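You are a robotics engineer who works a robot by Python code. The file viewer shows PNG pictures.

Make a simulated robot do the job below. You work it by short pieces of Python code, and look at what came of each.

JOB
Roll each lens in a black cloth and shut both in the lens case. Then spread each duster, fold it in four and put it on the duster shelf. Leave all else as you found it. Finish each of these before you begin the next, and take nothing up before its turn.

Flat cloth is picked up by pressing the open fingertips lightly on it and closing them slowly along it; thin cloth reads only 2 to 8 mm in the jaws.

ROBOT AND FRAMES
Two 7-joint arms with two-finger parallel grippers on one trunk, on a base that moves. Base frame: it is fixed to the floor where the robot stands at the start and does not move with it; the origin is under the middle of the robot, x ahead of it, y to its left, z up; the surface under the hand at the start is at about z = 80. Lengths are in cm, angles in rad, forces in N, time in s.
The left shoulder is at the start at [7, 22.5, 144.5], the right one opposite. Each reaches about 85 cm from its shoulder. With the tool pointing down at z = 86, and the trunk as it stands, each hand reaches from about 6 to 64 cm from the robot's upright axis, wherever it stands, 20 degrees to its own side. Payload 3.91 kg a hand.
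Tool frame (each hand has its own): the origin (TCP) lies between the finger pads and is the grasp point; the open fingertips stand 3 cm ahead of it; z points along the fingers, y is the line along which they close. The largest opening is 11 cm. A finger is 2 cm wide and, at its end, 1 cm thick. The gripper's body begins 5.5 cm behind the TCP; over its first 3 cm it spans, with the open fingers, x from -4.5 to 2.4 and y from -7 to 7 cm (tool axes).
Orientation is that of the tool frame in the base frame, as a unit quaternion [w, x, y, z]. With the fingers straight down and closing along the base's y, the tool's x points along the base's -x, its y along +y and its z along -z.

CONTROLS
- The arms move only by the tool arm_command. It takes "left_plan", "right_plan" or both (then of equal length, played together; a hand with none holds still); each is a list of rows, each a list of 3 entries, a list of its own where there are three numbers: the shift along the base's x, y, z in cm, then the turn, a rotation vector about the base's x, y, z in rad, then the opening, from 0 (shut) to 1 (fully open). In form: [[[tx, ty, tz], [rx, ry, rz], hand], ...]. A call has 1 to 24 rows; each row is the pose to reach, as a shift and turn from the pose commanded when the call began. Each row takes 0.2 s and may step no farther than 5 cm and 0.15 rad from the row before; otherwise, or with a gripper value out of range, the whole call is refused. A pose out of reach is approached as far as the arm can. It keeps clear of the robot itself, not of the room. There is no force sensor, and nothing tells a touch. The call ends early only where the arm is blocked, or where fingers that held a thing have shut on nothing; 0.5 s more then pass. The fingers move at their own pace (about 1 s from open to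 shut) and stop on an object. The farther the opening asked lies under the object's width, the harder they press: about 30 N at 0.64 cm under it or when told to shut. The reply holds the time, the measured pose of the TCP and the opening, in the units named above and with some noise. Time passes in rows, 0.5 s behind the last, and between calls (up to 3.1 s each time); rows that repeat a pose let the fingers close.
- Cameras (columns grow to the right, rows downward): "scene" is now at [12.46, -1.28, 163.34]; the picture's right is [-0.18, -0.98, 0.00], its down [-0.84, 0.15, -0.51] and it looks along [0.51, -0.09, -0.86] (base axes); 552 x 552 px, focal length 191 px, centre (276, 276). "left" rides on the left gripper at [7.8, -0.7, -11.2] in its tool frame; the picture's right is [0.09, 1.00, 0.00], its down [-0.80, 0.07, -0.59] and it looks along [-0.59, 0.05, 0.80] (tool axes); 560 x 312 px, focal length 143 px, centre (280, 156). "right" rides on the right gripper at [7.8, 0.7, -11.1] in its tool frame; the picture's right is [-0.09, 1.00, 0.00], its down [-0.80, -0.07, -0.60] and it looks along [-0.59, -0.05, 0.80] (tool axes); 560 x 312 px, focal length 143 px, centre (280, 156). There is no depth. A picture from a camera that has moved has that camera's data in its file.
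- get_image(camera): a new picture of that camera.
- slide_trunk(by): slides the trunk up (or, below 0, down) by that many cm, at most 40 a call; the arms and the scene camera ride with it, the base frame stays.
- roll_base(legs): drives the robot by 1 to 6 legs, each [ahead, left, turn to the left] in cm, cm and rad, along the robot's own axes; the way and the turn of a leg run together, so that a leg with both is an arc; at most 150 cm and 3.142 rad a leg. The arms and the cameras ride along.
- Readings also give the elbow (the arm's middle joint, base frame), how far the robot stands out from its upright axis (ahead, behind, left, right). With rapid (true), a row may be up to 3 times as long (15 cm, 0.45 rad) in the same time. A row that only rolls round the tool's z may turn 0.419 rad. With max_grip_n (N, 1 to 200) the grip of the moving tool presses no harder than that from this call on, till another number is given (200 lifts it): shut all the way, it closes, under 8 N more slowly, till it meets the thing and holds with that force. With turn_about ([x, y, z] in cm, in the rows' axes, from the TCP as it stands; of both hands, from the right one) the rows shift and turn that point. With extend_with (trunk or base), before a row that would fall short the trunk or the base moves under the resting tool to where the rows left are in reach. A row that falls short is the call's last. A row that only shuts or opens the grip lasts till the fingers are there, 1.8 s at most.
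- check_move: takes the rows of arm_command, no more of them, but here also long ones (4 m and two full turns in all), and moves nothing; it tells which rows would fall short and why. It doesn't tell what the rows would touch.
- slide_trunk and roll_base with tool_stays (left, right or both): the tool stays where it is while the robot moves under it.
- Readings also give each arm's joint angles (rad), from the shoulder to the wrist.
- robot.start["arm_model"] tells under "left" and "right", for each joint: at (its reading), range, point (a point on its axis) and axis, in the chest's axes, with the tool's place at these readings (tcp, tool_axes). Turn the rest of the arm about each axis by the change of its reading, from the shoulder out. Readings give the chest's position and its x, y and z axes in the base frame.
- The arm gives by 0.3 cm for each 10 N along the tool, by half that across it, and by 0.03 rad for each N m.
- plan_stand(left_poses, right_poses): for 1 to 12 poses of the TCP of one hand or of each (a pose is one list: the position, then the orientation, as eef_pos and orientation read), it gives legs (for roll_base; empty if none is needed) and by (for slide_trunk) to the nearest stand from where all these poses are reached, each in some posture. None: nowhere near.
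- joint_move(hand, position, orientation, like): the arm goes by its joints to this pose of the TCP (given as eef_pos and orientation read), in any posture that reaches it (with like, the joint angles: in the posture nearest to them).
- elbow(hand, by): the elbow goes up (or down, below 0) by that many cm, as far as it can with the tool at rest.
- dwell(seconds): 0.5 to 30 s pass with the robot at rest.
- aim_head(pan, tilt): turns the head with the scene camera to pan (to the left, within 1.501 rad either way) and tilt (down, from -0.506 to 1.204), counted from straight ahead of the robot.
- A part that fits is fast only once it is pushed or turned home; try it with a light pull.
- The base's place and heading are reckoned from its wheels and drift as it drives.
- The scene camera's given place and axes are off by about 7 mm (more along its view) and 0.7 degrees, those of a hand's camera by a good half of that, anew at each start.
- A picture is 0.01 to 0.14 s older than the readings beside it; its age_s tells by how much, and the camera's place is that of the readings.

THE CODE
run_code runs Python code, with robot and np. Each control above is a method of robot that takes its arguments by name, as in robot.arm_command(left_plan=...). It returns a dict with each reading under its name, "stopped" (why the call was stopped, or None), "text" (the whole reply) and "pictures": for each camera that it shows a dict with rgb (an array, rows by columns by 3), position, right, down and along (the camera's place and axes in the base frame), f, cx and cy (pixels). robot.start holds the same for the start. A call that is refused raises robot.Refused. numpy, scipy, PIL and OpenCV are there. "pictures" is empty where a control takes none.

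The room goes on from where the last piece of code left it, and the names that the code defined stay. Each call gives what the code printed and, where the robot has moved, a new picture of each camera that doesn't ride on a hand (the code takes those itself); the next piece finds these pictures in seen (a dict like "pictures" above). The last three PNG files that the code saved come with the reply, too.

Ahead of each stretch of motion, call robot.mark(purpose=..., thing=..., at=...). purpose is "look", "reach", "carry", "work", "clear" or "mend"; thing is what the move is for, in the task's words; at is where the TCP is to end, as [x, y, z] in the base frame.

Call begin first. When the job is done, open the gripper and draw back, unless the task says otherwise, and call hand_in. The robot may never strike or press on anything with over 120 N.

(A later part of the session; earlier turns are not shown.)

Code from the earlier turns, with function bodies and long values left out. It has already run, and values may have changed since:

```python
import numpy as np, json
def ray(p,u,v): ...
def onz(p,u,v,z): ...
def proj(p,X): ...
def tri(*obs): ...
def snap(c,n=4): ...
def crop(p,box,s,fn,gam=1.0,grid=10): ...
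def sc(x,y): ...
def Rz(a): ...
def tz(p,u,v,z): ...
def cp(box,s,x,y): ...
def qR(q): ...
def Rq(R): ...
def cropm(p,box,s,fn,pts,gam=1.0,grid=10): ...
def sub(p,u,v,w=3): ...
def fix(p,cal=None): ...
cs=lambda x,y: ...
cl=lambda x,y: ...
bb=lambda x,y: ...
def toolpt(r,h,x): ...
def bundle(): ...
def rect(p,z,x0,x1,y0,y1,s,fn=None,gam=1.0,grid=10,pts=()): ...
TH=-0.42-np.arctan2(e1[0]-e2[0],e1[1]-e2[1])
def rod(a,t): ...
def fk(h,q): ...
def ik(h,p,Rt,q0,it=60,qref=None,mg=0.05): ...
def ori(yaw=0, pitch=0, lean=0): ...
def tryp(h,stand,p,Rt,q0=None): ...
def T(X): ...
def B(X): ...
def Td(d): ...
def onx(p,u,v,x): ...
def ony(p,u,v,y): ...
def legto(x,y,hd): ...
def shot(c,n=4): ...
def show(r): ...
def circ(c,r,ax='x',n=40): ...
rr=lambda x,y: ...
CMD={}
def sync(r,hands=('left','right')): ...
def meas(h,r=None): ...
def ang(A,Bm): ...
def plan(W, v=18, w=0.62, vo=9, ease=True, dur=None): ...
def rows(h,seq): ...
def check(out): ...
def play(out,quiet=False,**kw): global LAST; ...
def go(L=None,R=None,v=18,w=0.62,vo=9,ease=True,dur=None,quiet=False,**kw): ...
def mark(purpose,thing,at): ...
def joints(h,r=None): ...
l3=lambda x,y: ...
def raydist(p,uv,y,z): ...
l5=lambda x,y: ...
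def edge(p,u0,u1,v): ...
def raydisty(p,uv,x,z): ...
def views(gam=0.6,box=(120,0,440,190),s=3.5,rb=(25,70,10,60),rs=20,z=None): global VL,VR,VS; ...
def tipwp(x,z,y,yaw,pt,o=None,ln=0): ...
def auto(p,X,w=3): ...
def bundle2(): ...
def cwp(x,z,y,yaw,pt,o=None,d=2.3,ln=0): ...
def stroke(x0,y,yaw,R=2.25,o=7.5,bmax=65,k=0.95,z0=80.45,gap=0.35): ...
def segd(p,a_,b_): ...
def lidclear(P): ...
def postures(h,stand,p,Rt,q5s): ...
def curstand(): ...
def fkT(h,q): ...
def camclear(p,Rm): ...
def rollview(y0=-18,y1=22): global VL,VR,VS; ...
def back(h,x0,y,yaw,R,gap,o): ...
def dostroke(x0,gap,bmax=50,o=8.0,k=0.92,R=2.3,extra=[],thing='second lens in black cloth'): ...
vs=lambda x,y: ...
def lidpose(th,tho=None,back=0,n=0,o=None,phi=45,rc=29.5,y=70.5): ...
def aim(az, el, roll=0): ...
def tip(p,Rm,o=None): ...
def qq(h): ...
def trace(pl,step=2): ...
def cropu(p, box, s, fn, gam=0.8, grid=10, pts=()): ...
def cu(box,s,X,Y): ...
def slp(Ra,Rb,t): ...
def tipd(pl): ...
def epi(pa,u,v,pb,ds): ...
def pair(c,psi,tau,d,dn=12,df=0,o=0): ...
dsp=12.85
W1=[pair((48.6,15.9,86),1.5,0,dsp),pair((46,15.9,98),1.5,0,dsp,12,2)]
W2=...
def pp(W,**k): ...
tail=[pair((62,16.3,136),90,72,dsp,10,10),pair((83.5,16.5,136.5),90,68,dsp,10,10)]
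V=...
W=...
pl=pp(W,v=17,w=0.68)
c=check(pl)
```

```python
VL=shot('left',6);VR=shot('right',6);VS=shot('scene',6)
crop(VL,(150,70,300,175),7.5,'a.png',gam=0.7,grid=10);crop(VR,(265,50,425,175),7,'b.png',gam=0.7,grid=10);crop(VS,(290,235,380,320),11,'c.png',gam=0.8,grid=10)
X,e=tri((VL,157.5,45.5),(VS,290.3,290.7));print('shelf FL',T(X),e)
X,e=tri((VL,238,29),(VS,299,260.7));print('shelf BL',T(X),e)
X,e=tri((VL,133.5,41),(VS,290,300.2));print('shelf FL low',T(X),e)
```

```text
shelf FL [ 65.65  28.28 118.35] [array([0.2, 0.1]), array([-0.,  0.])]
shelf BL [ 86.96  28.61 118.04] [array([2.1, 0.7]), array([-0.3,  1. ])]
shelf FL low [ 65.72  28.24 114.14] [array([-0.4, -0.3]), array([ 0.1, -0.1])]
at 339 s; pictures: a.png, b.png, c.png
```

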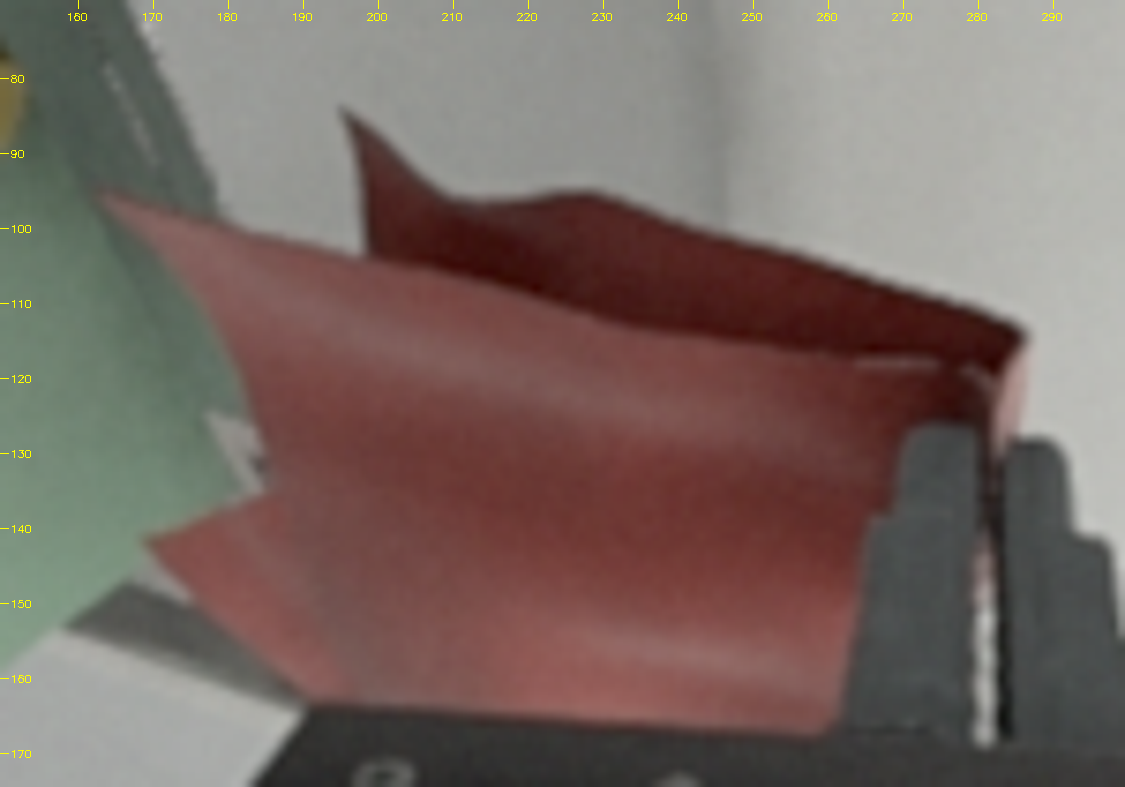

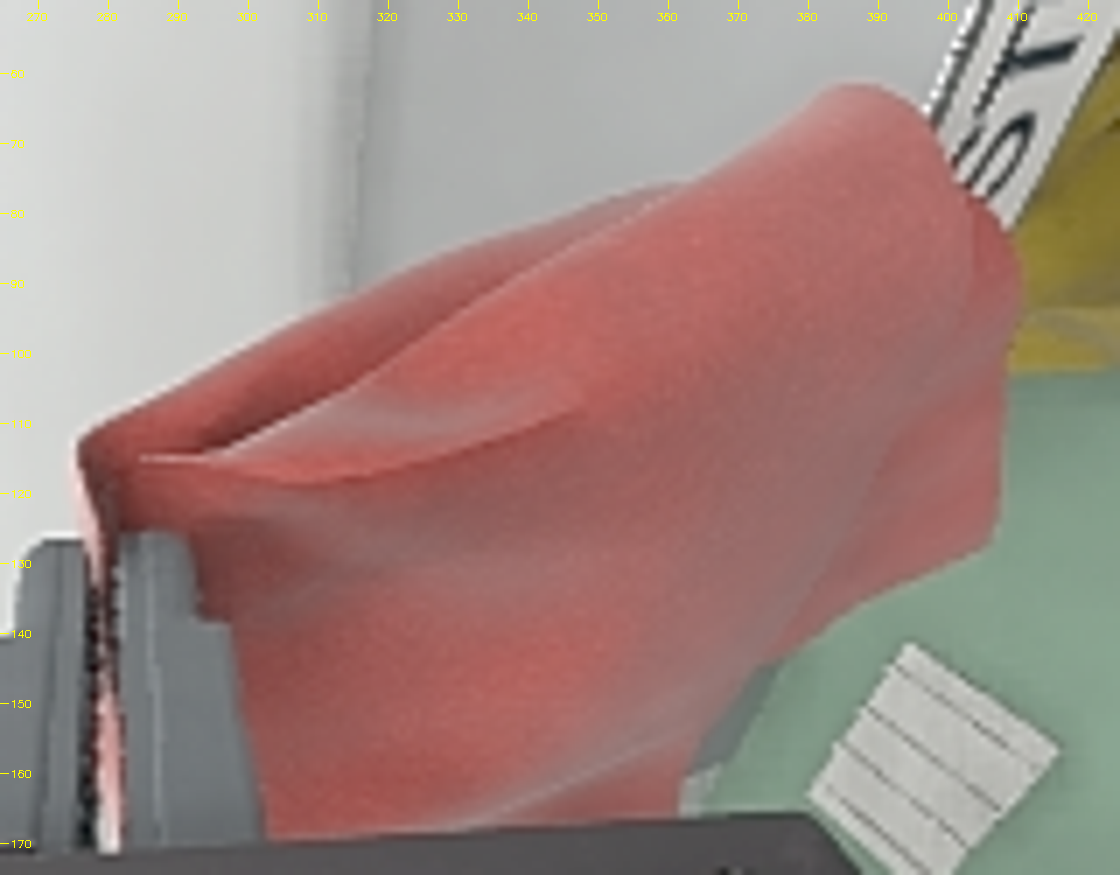

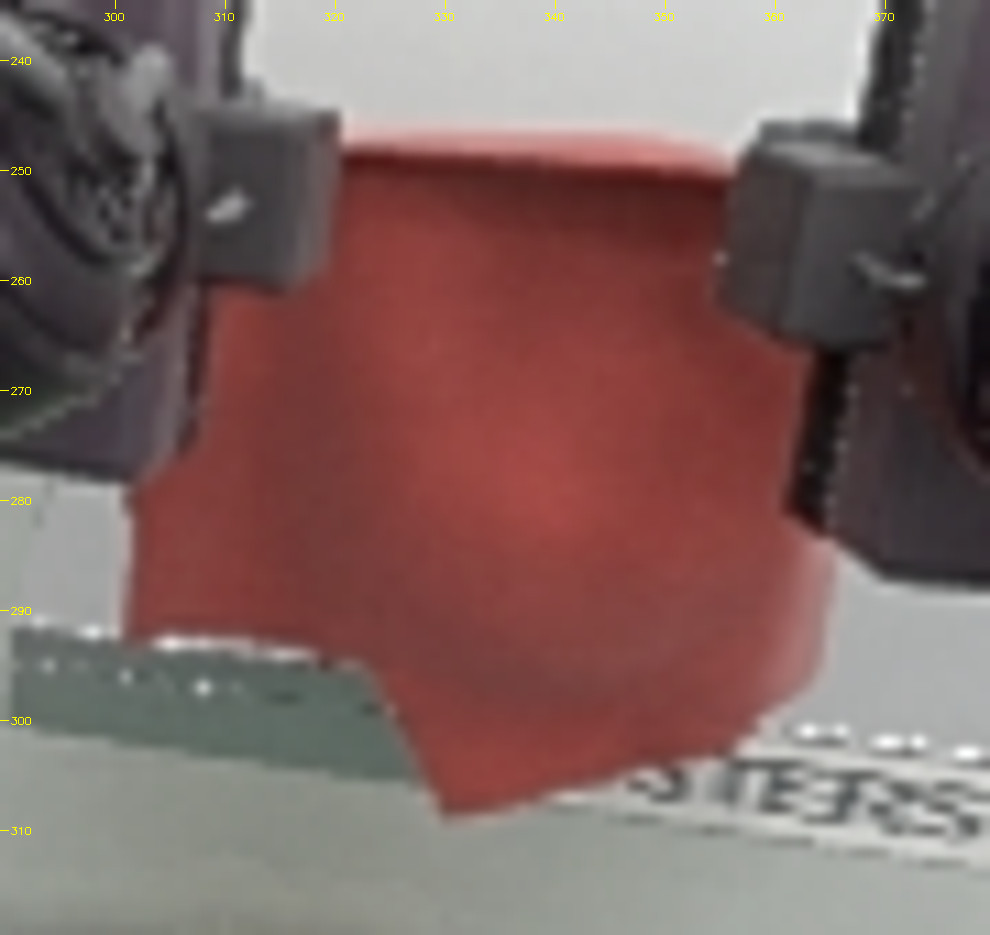

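```python
X,e=tri((VL,169,141.5),(VS,330,309),(VR,406.5,127.5));print('low corner',T(X),e)
X,e=tri((VL,162.5,95),(VS,301,292.5));print('near outer corner',T(X),e)
X,e=tri((VR,388,61.5),(VS,364,296));print('fold bottom',T(X),e)
X,e=tri((VR,410,88),(VS,356,303));print('fold bottom2',T(X),e)
for h in ('left','right'):
    p_,R_,w_=meas(h);print(h,p_+3*R_[:,2],w_)
```

```text
low corner [ 61.42  14.82 116.66] [array([-0.1, -0.1]), array([0.2, 0.2]), array([-0.6,  0.2])]
near outer corner [ 61.22  24.27 121.59] [array([1.3, 0.5]), array([-0.3,  0.3])]
fold bottom [ 64.83   5.69 121.29] [array([ 2.9, -1.3]), array([-0.4, -0.9])]
fold bottom2 [ 61.55   8.   120.52] [array([ 0.4, -0.1]), array([-0.1, -0.1])]
left [ 62.07  22.7  136.96] 0.26
right [ 62.09   9.85 136.88] 0.35
at 339 s; pictures: none, as the robot has not moved
```

```python
tRr=np.array([53,10,128.]);RRr=pair((0,0,0),90,66,dsp,2,0)[1][1]
RLf=aim(-75,12)
def arcL(al,r=12.6,dx=0): return tRr+np.array([dx,r*np.cos(np.radians(al)),-r*np.sin(np.radians(al))])
R0=CMD['left'][1]
Lw=[tip(arcL(25)+[3,0,3],slp(R0,RLf,0.33),0),tip(arcL(52)+[1,0,1],slp(R0,RLf,0.7),0),tip(arcL(76),RLf,0)]
Rw=[tip(tRr+[3,0,3],slp(CMD['right'][1],RRr,0.6),0),tip(tRr+[1,0,1],RRr,0),tip(tRr,RRr,0)]
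pl=plan({'left':Lw,'right':Rw},v=12,w=0.6);c=check(pl);print(len(pl['left']),c,tipd(pl).round(1))
if c.startswith('every'):
    mark('mend','red duster inner layer',Lw[-1][0])
    play(pl)
    LAST=robot.dwell(seconds=1.5)
    VL=shot('left',4);VR=shot('right',3);VS=shot('scene',4)
    cropu(VL,(190,10,370,175),6,'a.png',gam=0.6);crop(VR,(240,20,480,190),4.5,'b.png',gam=0.8,grid=20);crop(VS,(260,250,420,420),6,'c.png',gam=0.8,grid=20)
```

```text
16 every row is in reach [12.8 12.6 12.5 12.5 12.5 12.6 12.7 12.7 12.6 12.6 12.6 12.6 12.6 12.6 12.6 12.6]
left [ 52.25  15.8  116.7 ] err [ 0.01 -0.08  0.3 ] aerr 0.016 w 0.22 q [ 1.03  0.9  -1.3   1.87 -0.27  0.28  1.12] elb [ 25.11  61.75 125.1 ]
right [ 50.26   9.91 129.02] err [ 0.    0.01 -0.2 ] aerr 0.006 w 0.38 q [ 0.48  0.08 -0.37  2.33 -0.94 -1.73 -0.3 ] elb [ 22.69  -7.12 109.4 ]
t 342.5 chest 135.03 rows 16
at 344 s; pictures: scene, a.png, b.png, c.png
```

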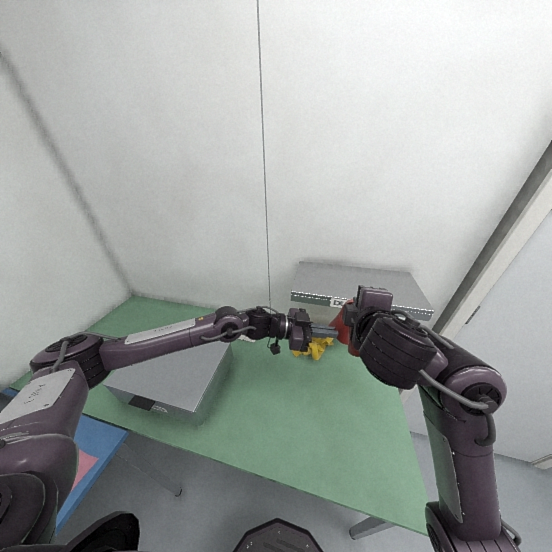

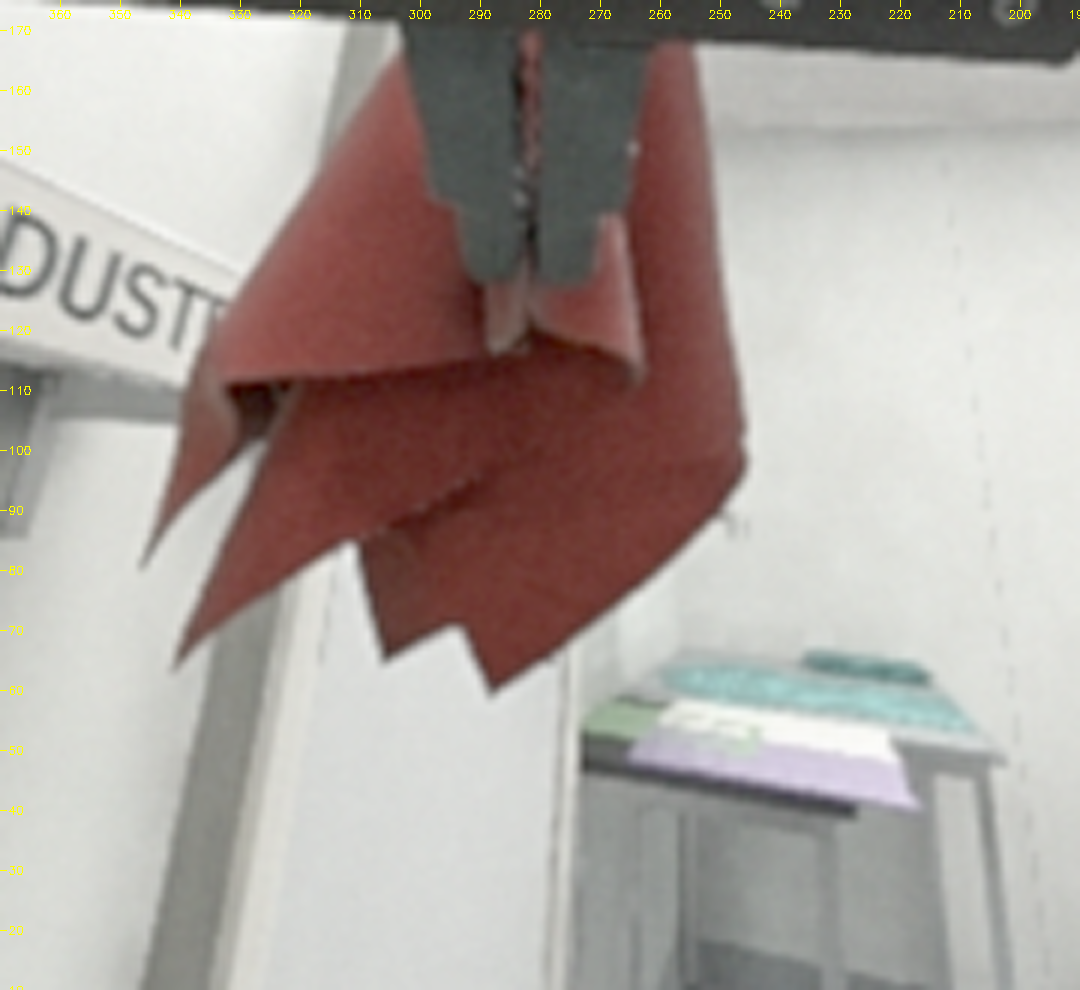

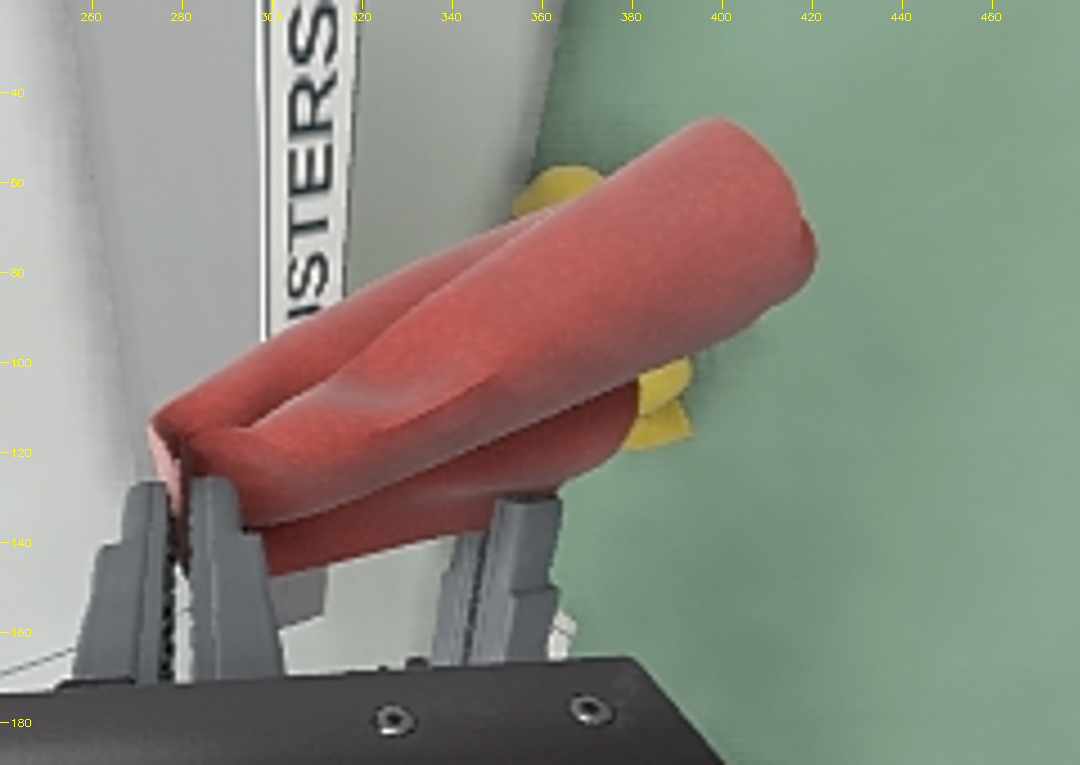

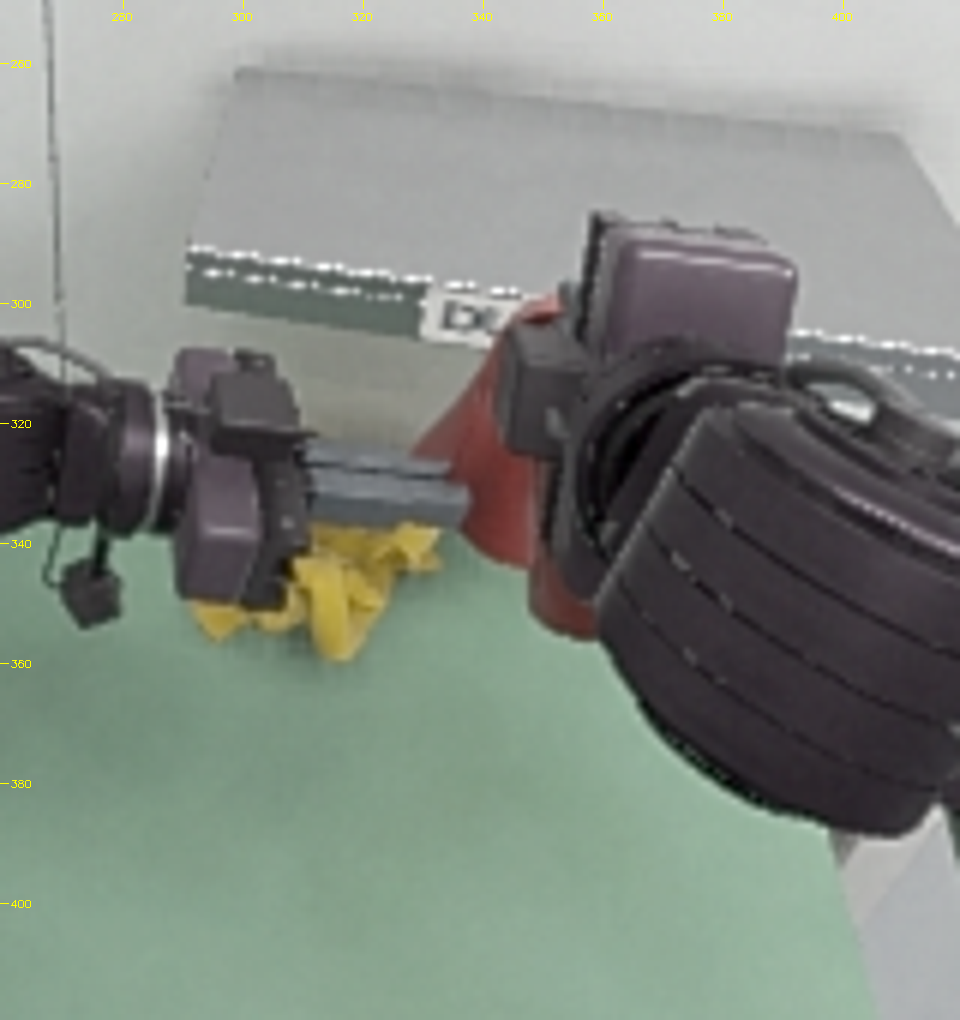

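```python
t0=CMD['left'][0]+3*RLf[:,2];zt=RLf[:,2]
Lw=[tip(t0+[0,0,0.3],RLf,2.5),tip(t0-5*zt+[0,0,-2],RLf,3.0),tip(t0-8*zt+[0,0,-7],aim(-75,8),3.0)]
pl=plan({'left':Lw},dur=[0.6,None,None],v=12,ease=False);c=check(pl);print(c)
if c.startswith('every'):
    mark('mend','red duster corner',Lw[-1][0])
    play(pl)
    LAST=robot.dwell(seconds=2.5)
    VL=shot('left',5);VR=shot('right',4);VS=shot('scene',5)
    cropu(VL,(210,60,350,175),8,'a.png',gam=0.6);crop(VR,(260,20,460,190),5.5,'b.png',gam=0.8,grid=20);crop(VS,(280,280,400,400),8,'c.png',gam=0.8,grid=20)
```

```text
every row is in reach
left [ 50.19  23.46 110.86] err [-0.02 -0.01  0.  ] aerr 0.005 w 3.04 q [ 0.87  1.07 -1.34  1.85 -0.11  0.5   1.  ] elb [ 20.18  64.96 125.2 ]
t 346.3 chest 135.13 rows 8
at 349 s; pictures: scene, a.png, b.png, c.png
```

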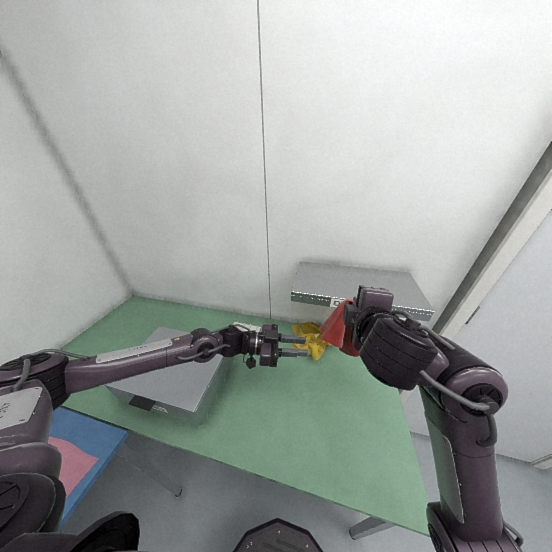

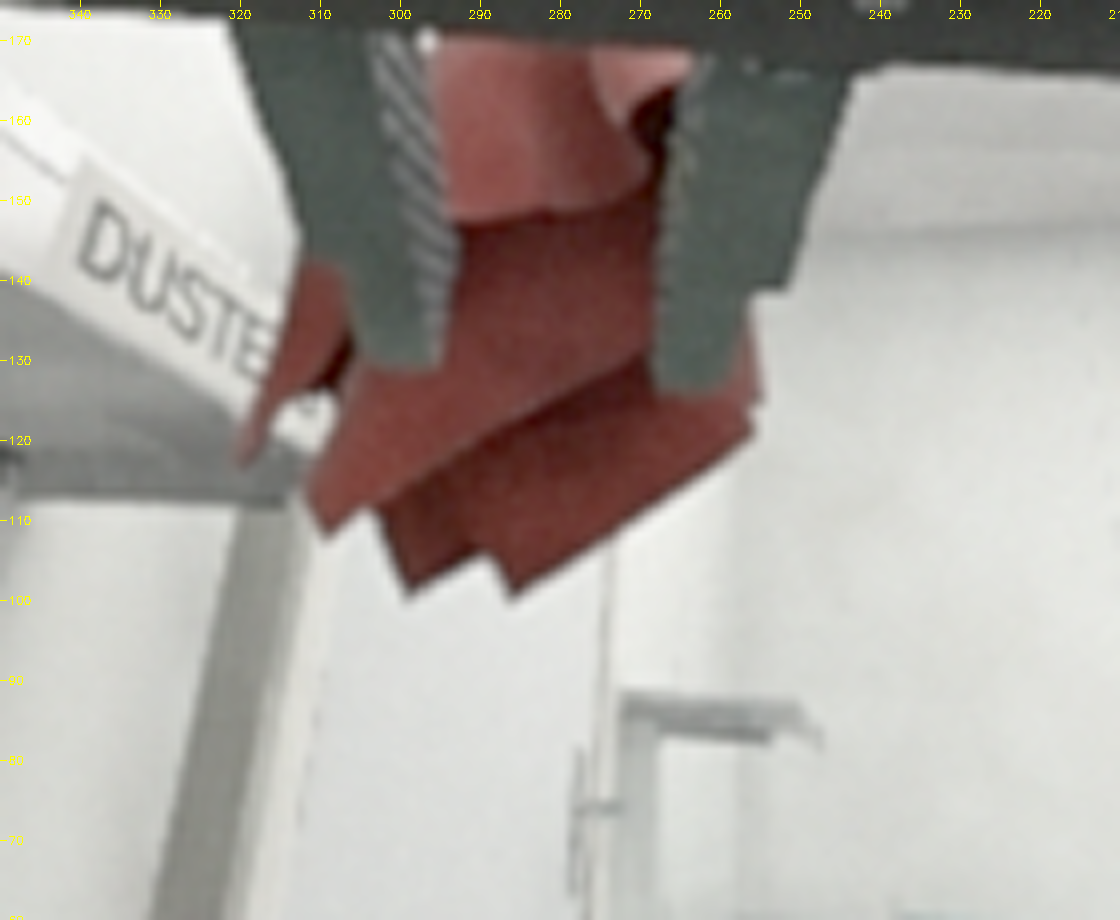

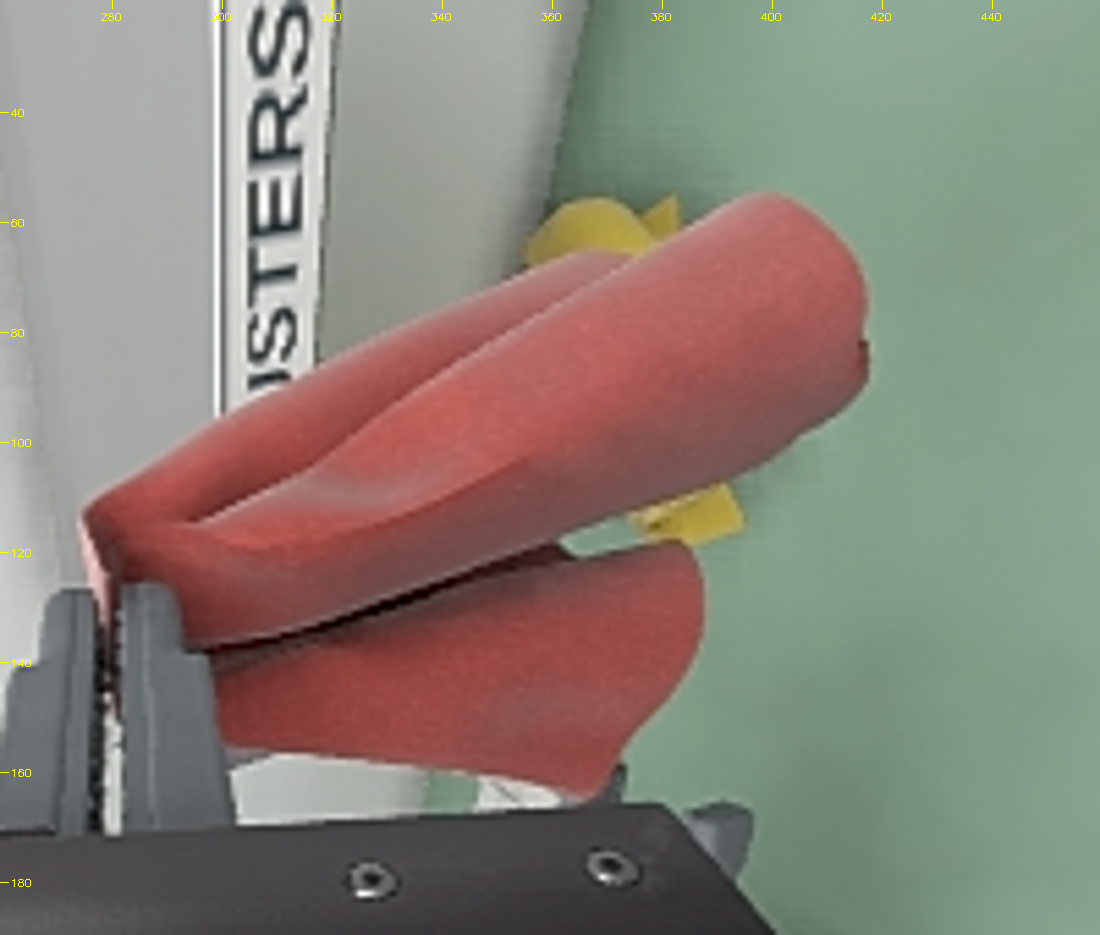

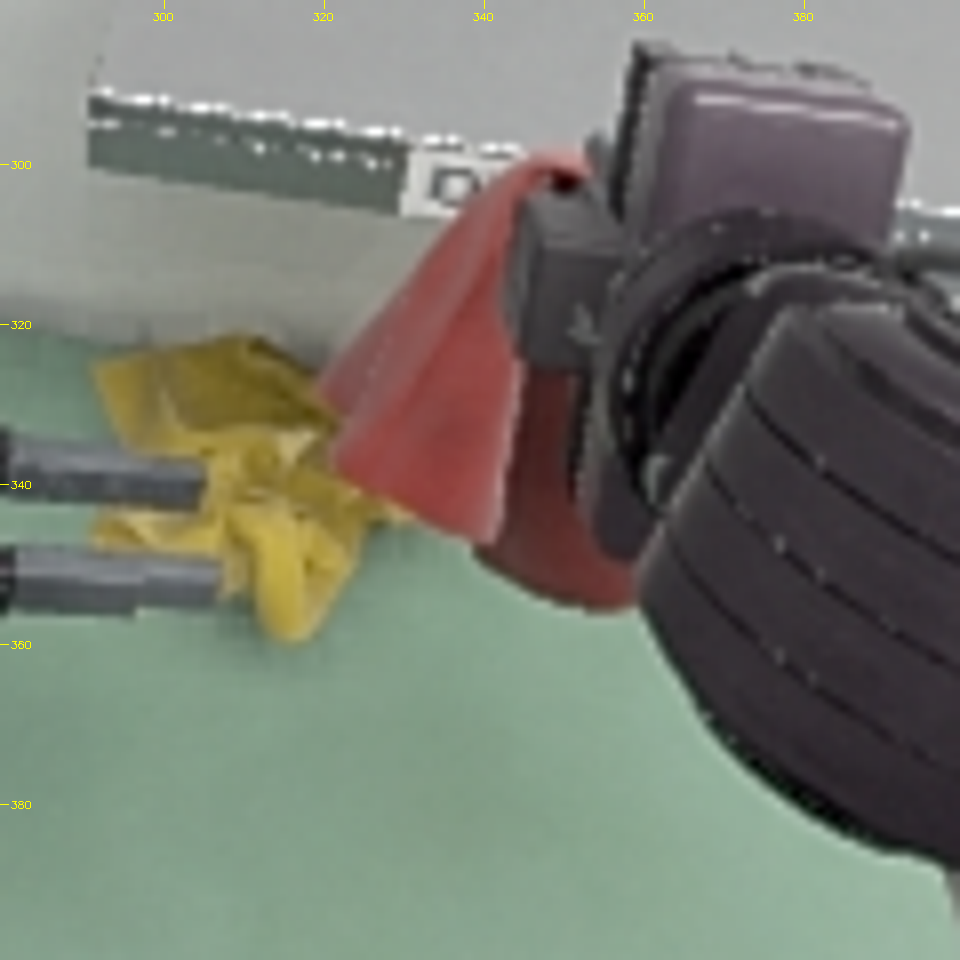

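```python
def camat(p,Told,Rold,Tnew,Rnew):
    # camera data of picture p (taken at tool pose Tnew,Rnew) moved to another tool pose; table frame poses
    M=Rz(TH)@Rold@Rnew.T@Rz(TH).T
    q=dict(p);q['position']=B(Told)+M@(p['position']-B(Tnew))
    for k in('right','down','along'): q[k]=M@p[k]
    return q
Tn,Rn,_=meas('left')
VLo=camat(VL,np.array([52.25,15.8,116.7]),RLf,Tn,Rn)
for nm,a,b in [('t1',(319.5,116),(346.5,80)),('t2',(309,107.5),(340.5,63.5)),('t3',(299,100),(305.5,64.5)),('t4',(286,99.5),(287.5,59.5))]:
    X,e=tri((VL,*a),(VLo,*b));print(nm,T(X),e,np.linalg.norm(T(X)-tRr))
for a in [(319.5,116),(309,107.5),(299,100),(286,99.5)]:
    print(a,[(ony(VL,*a,y).round(1).tolist(),round(float(np.linalg.norm(ony(VL,*a,y)-tRr)),1)) for y in (16,13,10,7)])
VL1=VL
```

```text
t1 [ 59.72  13.63 109.61] [array([-0.3, -0.2]), array([0.6, 0.3])] 19.91774535187797
t2 [ 57.39  14.55 108.3 ] [array([1.8, 1.1]), array([-3.1, -1.8])] 20.686998988715185
t3 [ 57.42   8.25 107.85] [array([-2.1, -0.3]), array([3.2, 0.4])] 20.70435239033715
t4 [ 54.46   9.31 107.8 ] [array([-2. , -0.1]), array([3.1, 0.1])] 20.265891143425034
(319.5, 116) [([58.3, 16.0, 109.1], 20.5), ([60.2, 13.0, 109.8], 19.8), ([62.1, 10.0, 110.5], 19.7), ([63.9, 7.0, 111.2], 20.3)]
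(309, 107.5) [([56.3, 16.0, 107.9], 21.2), ([57.8, 13.0, 108.4], 20.4), ([59.4, 10.0, 108.9], 20.1), ([61.0, 7.0, 109.4], 20.4)]
(299, 100) [([54.5, 16.0, 106.9], 21.9), ([55.8, 13.0, 107.3], 21.1), ([57.1, 10.0, 107.7], 20.7), ([58.4, 7.0, 108.0], 20.9)]
(286, 99.5) [([52.6, 16.0, 107.0], 21.9), ([53.6, 13.0, 107.3], 20.9), ([54.6, 10.0, 107.7], 20.4), ([55.6, 7.0, 108.1], 20.3)]
at 349 s; pictures: none, as the robot has not moved
```

```python
Rg=aim(-62,8);zt=Rg[:,2];yt=Rg[:,1]
K=np.array([59.5,14.0,109.5])
pre=K+[0,0,1.0]+0.0*yt-4.5*zt
pl=plan({'left':[tip(pre,Rg,2.2)]},v=10);c=check(pl);print(c)
if c.startswith('every'):
    mark('mend','red duster corner',K)
    play(pl)
    VL=shot('left',5);VS=shot('scene',3)
    cropu(VL,(220,70,340,175),9,'a.png',gam=0.6,pts=[K]);crop(VS,(280,280,400,400),8,'c.png',gam=0.8,grid=20)
```

```text
every row is in reach
left [ 56.01  20.52 111.57] err [-0.   -0.04  0.03] aerr 0.006 w 2.14 q [ 0.86  0.93 -1.29  1.79 -0.05  0.23  1.05] elb [ 22.58  62.44 122.8 ]
t 350.7 chest 135.13 rows 6
at 351 s; pictures: scene, a.png, c.png
```

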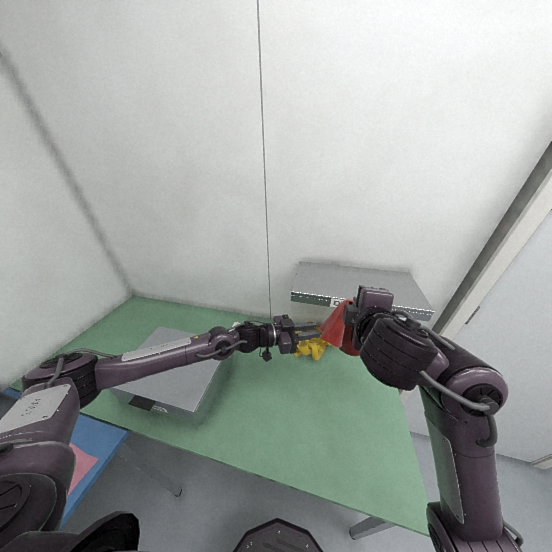

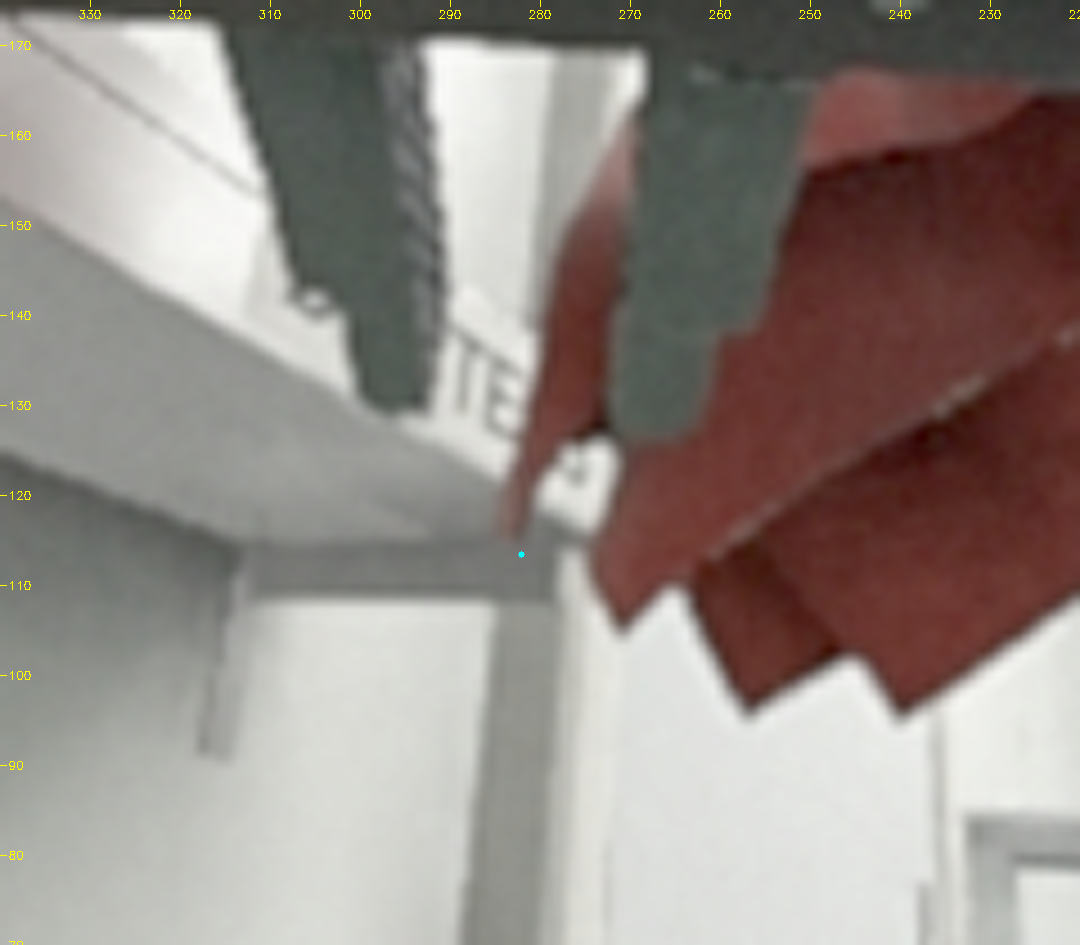

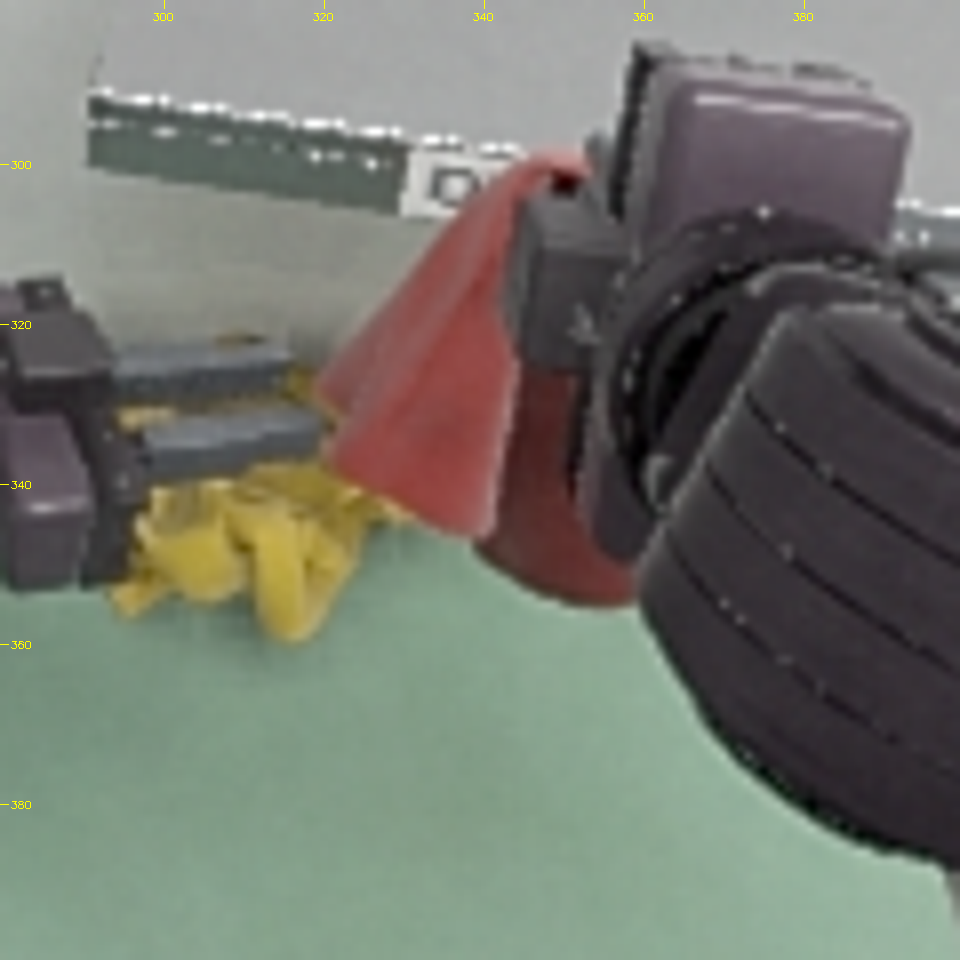

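```python
for nm,a,b,c_ in [('t1',(283.3,115),(319.5,116),(346.5,80)),('t2',(270.7,104.5),(309,107.5),(340.5,63.5)),('t3',(256.7,95.3),(299,100),(305.5,64.5)),('t4',(239.7,95.3),(286,99.5),(287.5,59.5))]:
    X,e=tri((VL,*a),(VL1,*b));X2,e2=tri((VL,*a),(VLo,*c_));print(nm,T(X),np.round(e,1).tolist(),T(X2),np.round(e2,1).tolist())
for y in (16,14,12,10):
    P_=ony(VL,283.3,115,y);print(P_,np.linalg.norm(P_-tRr),proj(VS,B(P_)),proj(VR,B(P_)))
```

```text
t1 [ 58.67  15.61 109.25] [[-0.6, -0.5], [0.5, 0.4]] [ 59.62  13.9  109.67] [[-1.0, -0.6], [1.4, 0.7]]
t2 [ 62.44   4.16 109.97] [[-0.0, -0.3], [0.0, 0.3]] [ 57.6   14.52 108.33] [[1.3, 0.8], [-1.6, -1.1]]
t3 [ 58.01   7.94 107.95] [[0.0, -0.1], [-0.0, 0.1]] [ 57.58   7.89 107.86] [[-2.6, -0.9], [3.0, 1.1]]
t4 [ 55.1    8.55 107.95] [[0.0, -0.4], [-0.0, 0.3]] [ 54.56   9.09 107.85] [[-2.8, -0.8], [3.1, 1.1]]
[ 58.53  16.   109.22] 20.475261200433845 [323.12 331.8 ] [356.18 122.9 ]
[ 59.74  14.   109.73] 19.8836937773692 [329.79 329.03] [351.78 111.99]
[ 60.95  12.   110.23] 19.56823961846614 [336.4  326.27] [347.22 100.69]
[ 62.16  10.   110.74] 19.542274479357424 [342.96 323.54] [342.51  88.98]
at 351 s; pictures: none, as the robot has not moved
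```

```python
K=ony(VL,283.3,115,14.9)
fin=K+[0,0,1.1]+0.0*yt+1.9*zt
mark('mend','red duster corner',fin)
go(L=[tip(fin,Rg,2.2)],v=5)
VL=shot('left',3);VS=shot('scene',3)
cropu(VL,(230,90,330,175),10,'a.png',gam=0.6,pts=[K]);crop(VS,(290,295,370,365),12,'c.png',gam=0.8,grid=20)
```

```text
left [ 58.75  15.79 110.75] err [ 0.06 -0.08 -0.  ] aerr 0.004 w 2.14 q [ 0.91  0.76 -1.32  1.66 -0.06  0.19  1.04] elb [ 26.11  58.69 121.3 ]
t 352.6 chest 135.06 rows 8
at 353 s; pictures: scene, a.png, c.png
```

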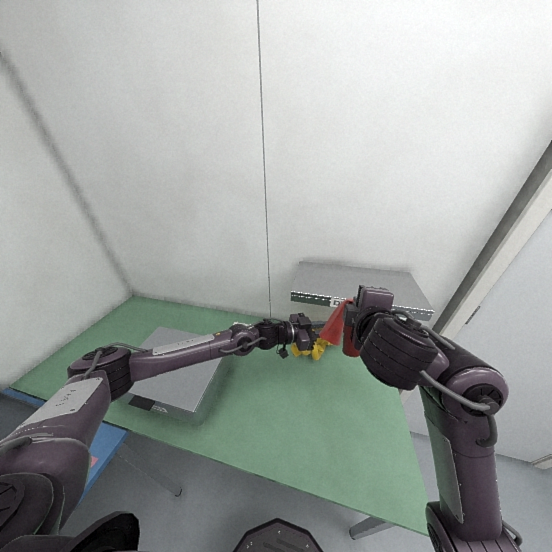

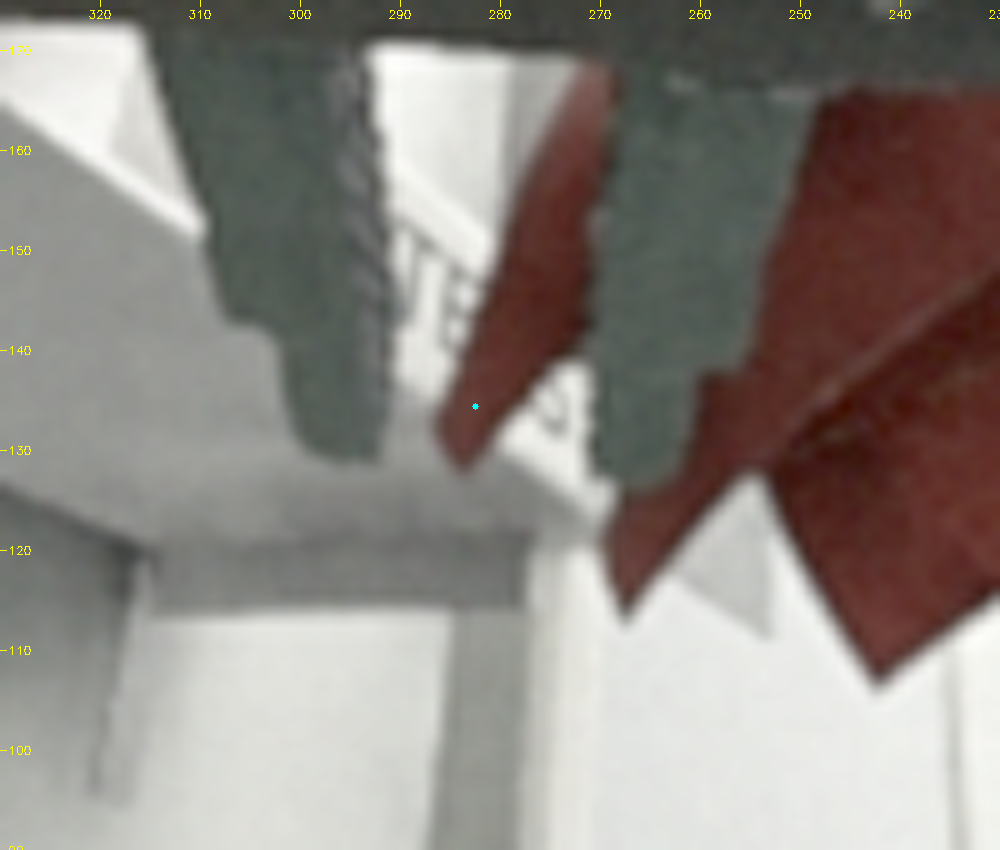

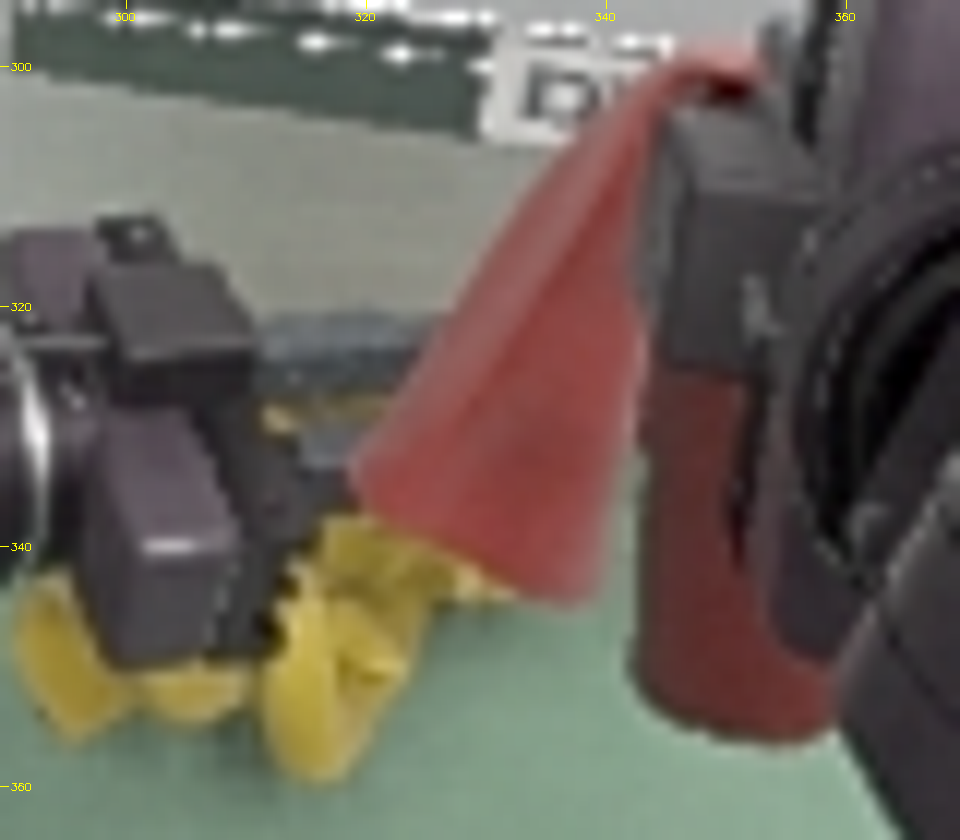

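```python
Tn,Rn,_=meas('left')
VLp=camat(VL,np.array([56.01,20.52,111.57]),Rg,Tn,Rn)
VL=shot('left',6)
cropu(VL,(230,90,330,175),10,'a.png',gam=0.6,pts=[K])
X,e=tri((VL,283.5,128),(VLp,283.3,115));print(T(X),e,Rn.T@(T(X)-Tn))
for z in (109.3,109.6,109.9): P_=tz(VL,283.5,128,z);print(P_,Rn.T@(P_-Tn))
```

```text
[ 63.13   8.52 111.13] [array([-0.3,  0. ]), array([ 0.3, -0. ])] [-1.55  0.47  8.34]
[ 60.05  13.6  109.3 ] [1.08 0.13 2.71]
[ 60.56  12.77 109.6 ] [0.65 0.2  3.64]
[ 61.07  11.94 109.9 ] [0.22 0.26 4.56]
at 353 s; pictures: a.png
```

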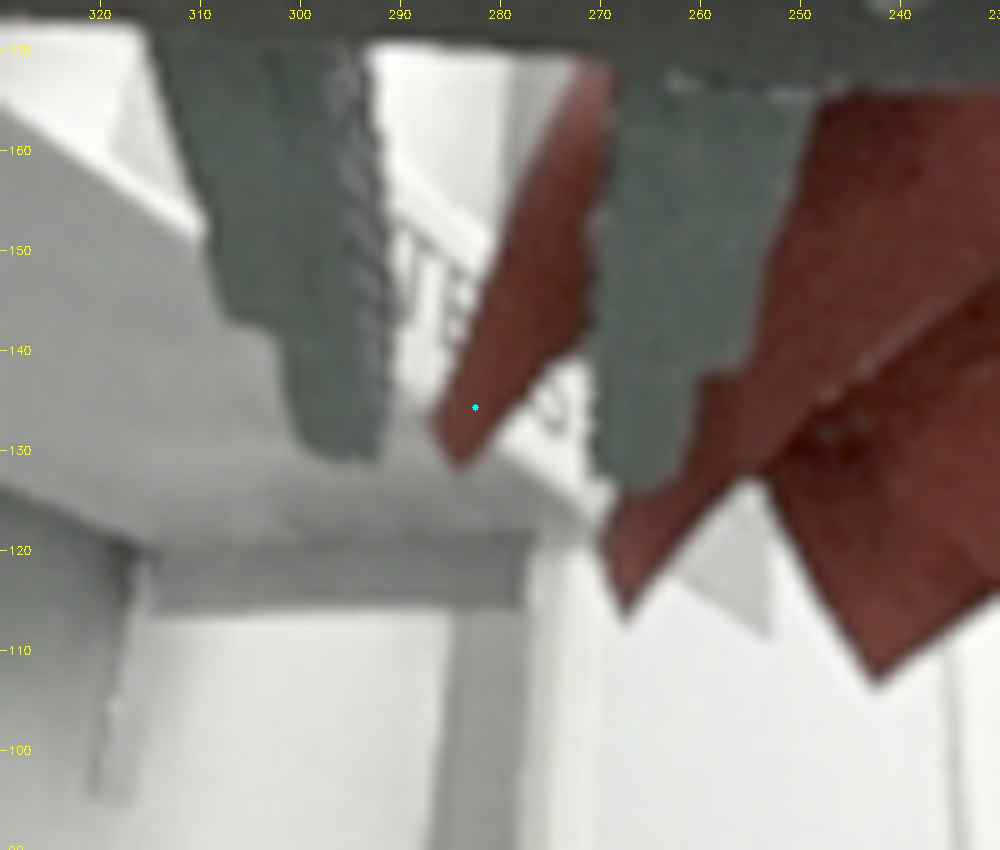

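```python
fin2=fin+0.35*yt+1.8*zt+[0,0,0.35]
go(L=[tip(fin+0.35*yt,Rg,1.4),tip(fin2,Rg,1.4)],dur=[0.4,0.6],ease=False)
VL=shot('left',4)
cropu(VL,(230,90,330,175),10,'a.png',gam=0.6)
```

```text
left [ 59.86  14.34 110.85] err [ 0.03 -0.11 -0.  ] aerr 0.004 w 1.44 q [ 0.93  0.7  -1.32  1.6  -0.07  0.18  1.04] elb [ 27.2   57.31 120.9 ]
t 354.3 chest 135.06 rows 5
at 355 s; pictures: scene, a.png
```

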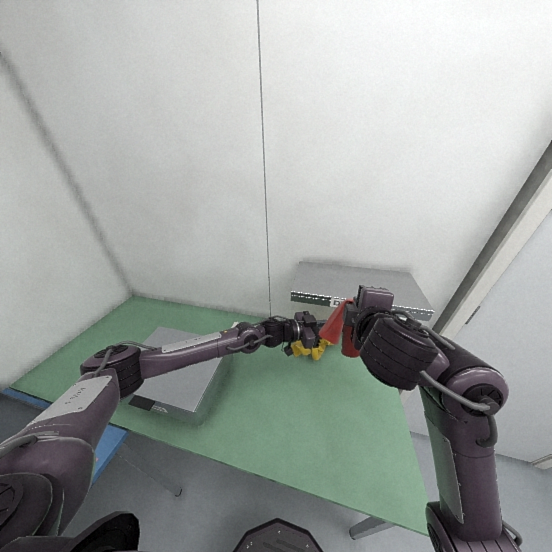

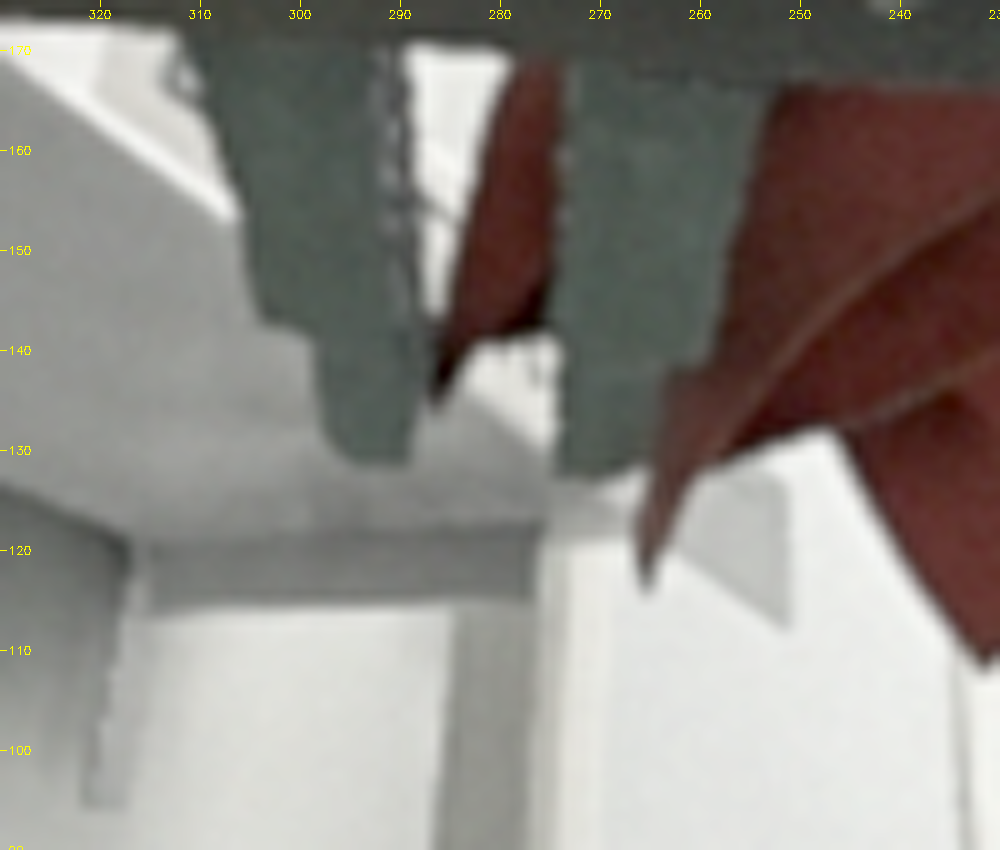

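```python
go(L=[tip(fin2+0.2*zt,Rg,0),(None,None,0)],dur=[0.6,0.4],ease=False,max_grip_n=30)
def rol(Rm,d): return Rm@Rz(np.radians(d))
print(rol(aim(-50,15),90)[:,0],rol(aim(-50,15),-90)[:,0])
for sg in (1,):
    Lw=[tip((55,20,117),rol(aim(-55,12),55*sg),0),tip((51,22,125),rol(aim(-50,15),105*sg),0),tip((49,22,128),rol(aim(-45,20),170*sg),0)]
    Rw=[tip((52,8,128),RRr,0),tip((49,2,126),RRr,3),tip((42,-3,104),aim(55,20),3)]
    pl=plan({'left':Lw,'right':Rw},v=16,w=0.7);print(len(pl['left']),check(pl))
VL=shot('left',4)
cropu(VL,(230,90,330,175),10,'a.png',gam=0.6)
```

```text
left [ 59.91  14.22 110.82] err [-0.01 -0.05 -0.  ] aerr 0.004 w 0.16 q [ 0.93  0.69 -1.32  1.6  -0.07  0.18  1.04] elb [ 27.24  57.23 120.8 ]
t 356.3 chest 135.06 rows 5
[ 0.77  0.64 -0.  ] [-0.77 -0.64 -0.  ]
26 right hand would fall short: row 12, 13, 14, 15, 16, 17, 18, 19, 20, 21, 22, 23, 24 (row 12: the arm would meet the robot's body; short by 0.5 cm and 0.0 rad; another posture of the arm reaches the last pose; with extend_with the robot looks for a place from which the rows are in reach)
at 356 s; pictures: scene, a.png
```

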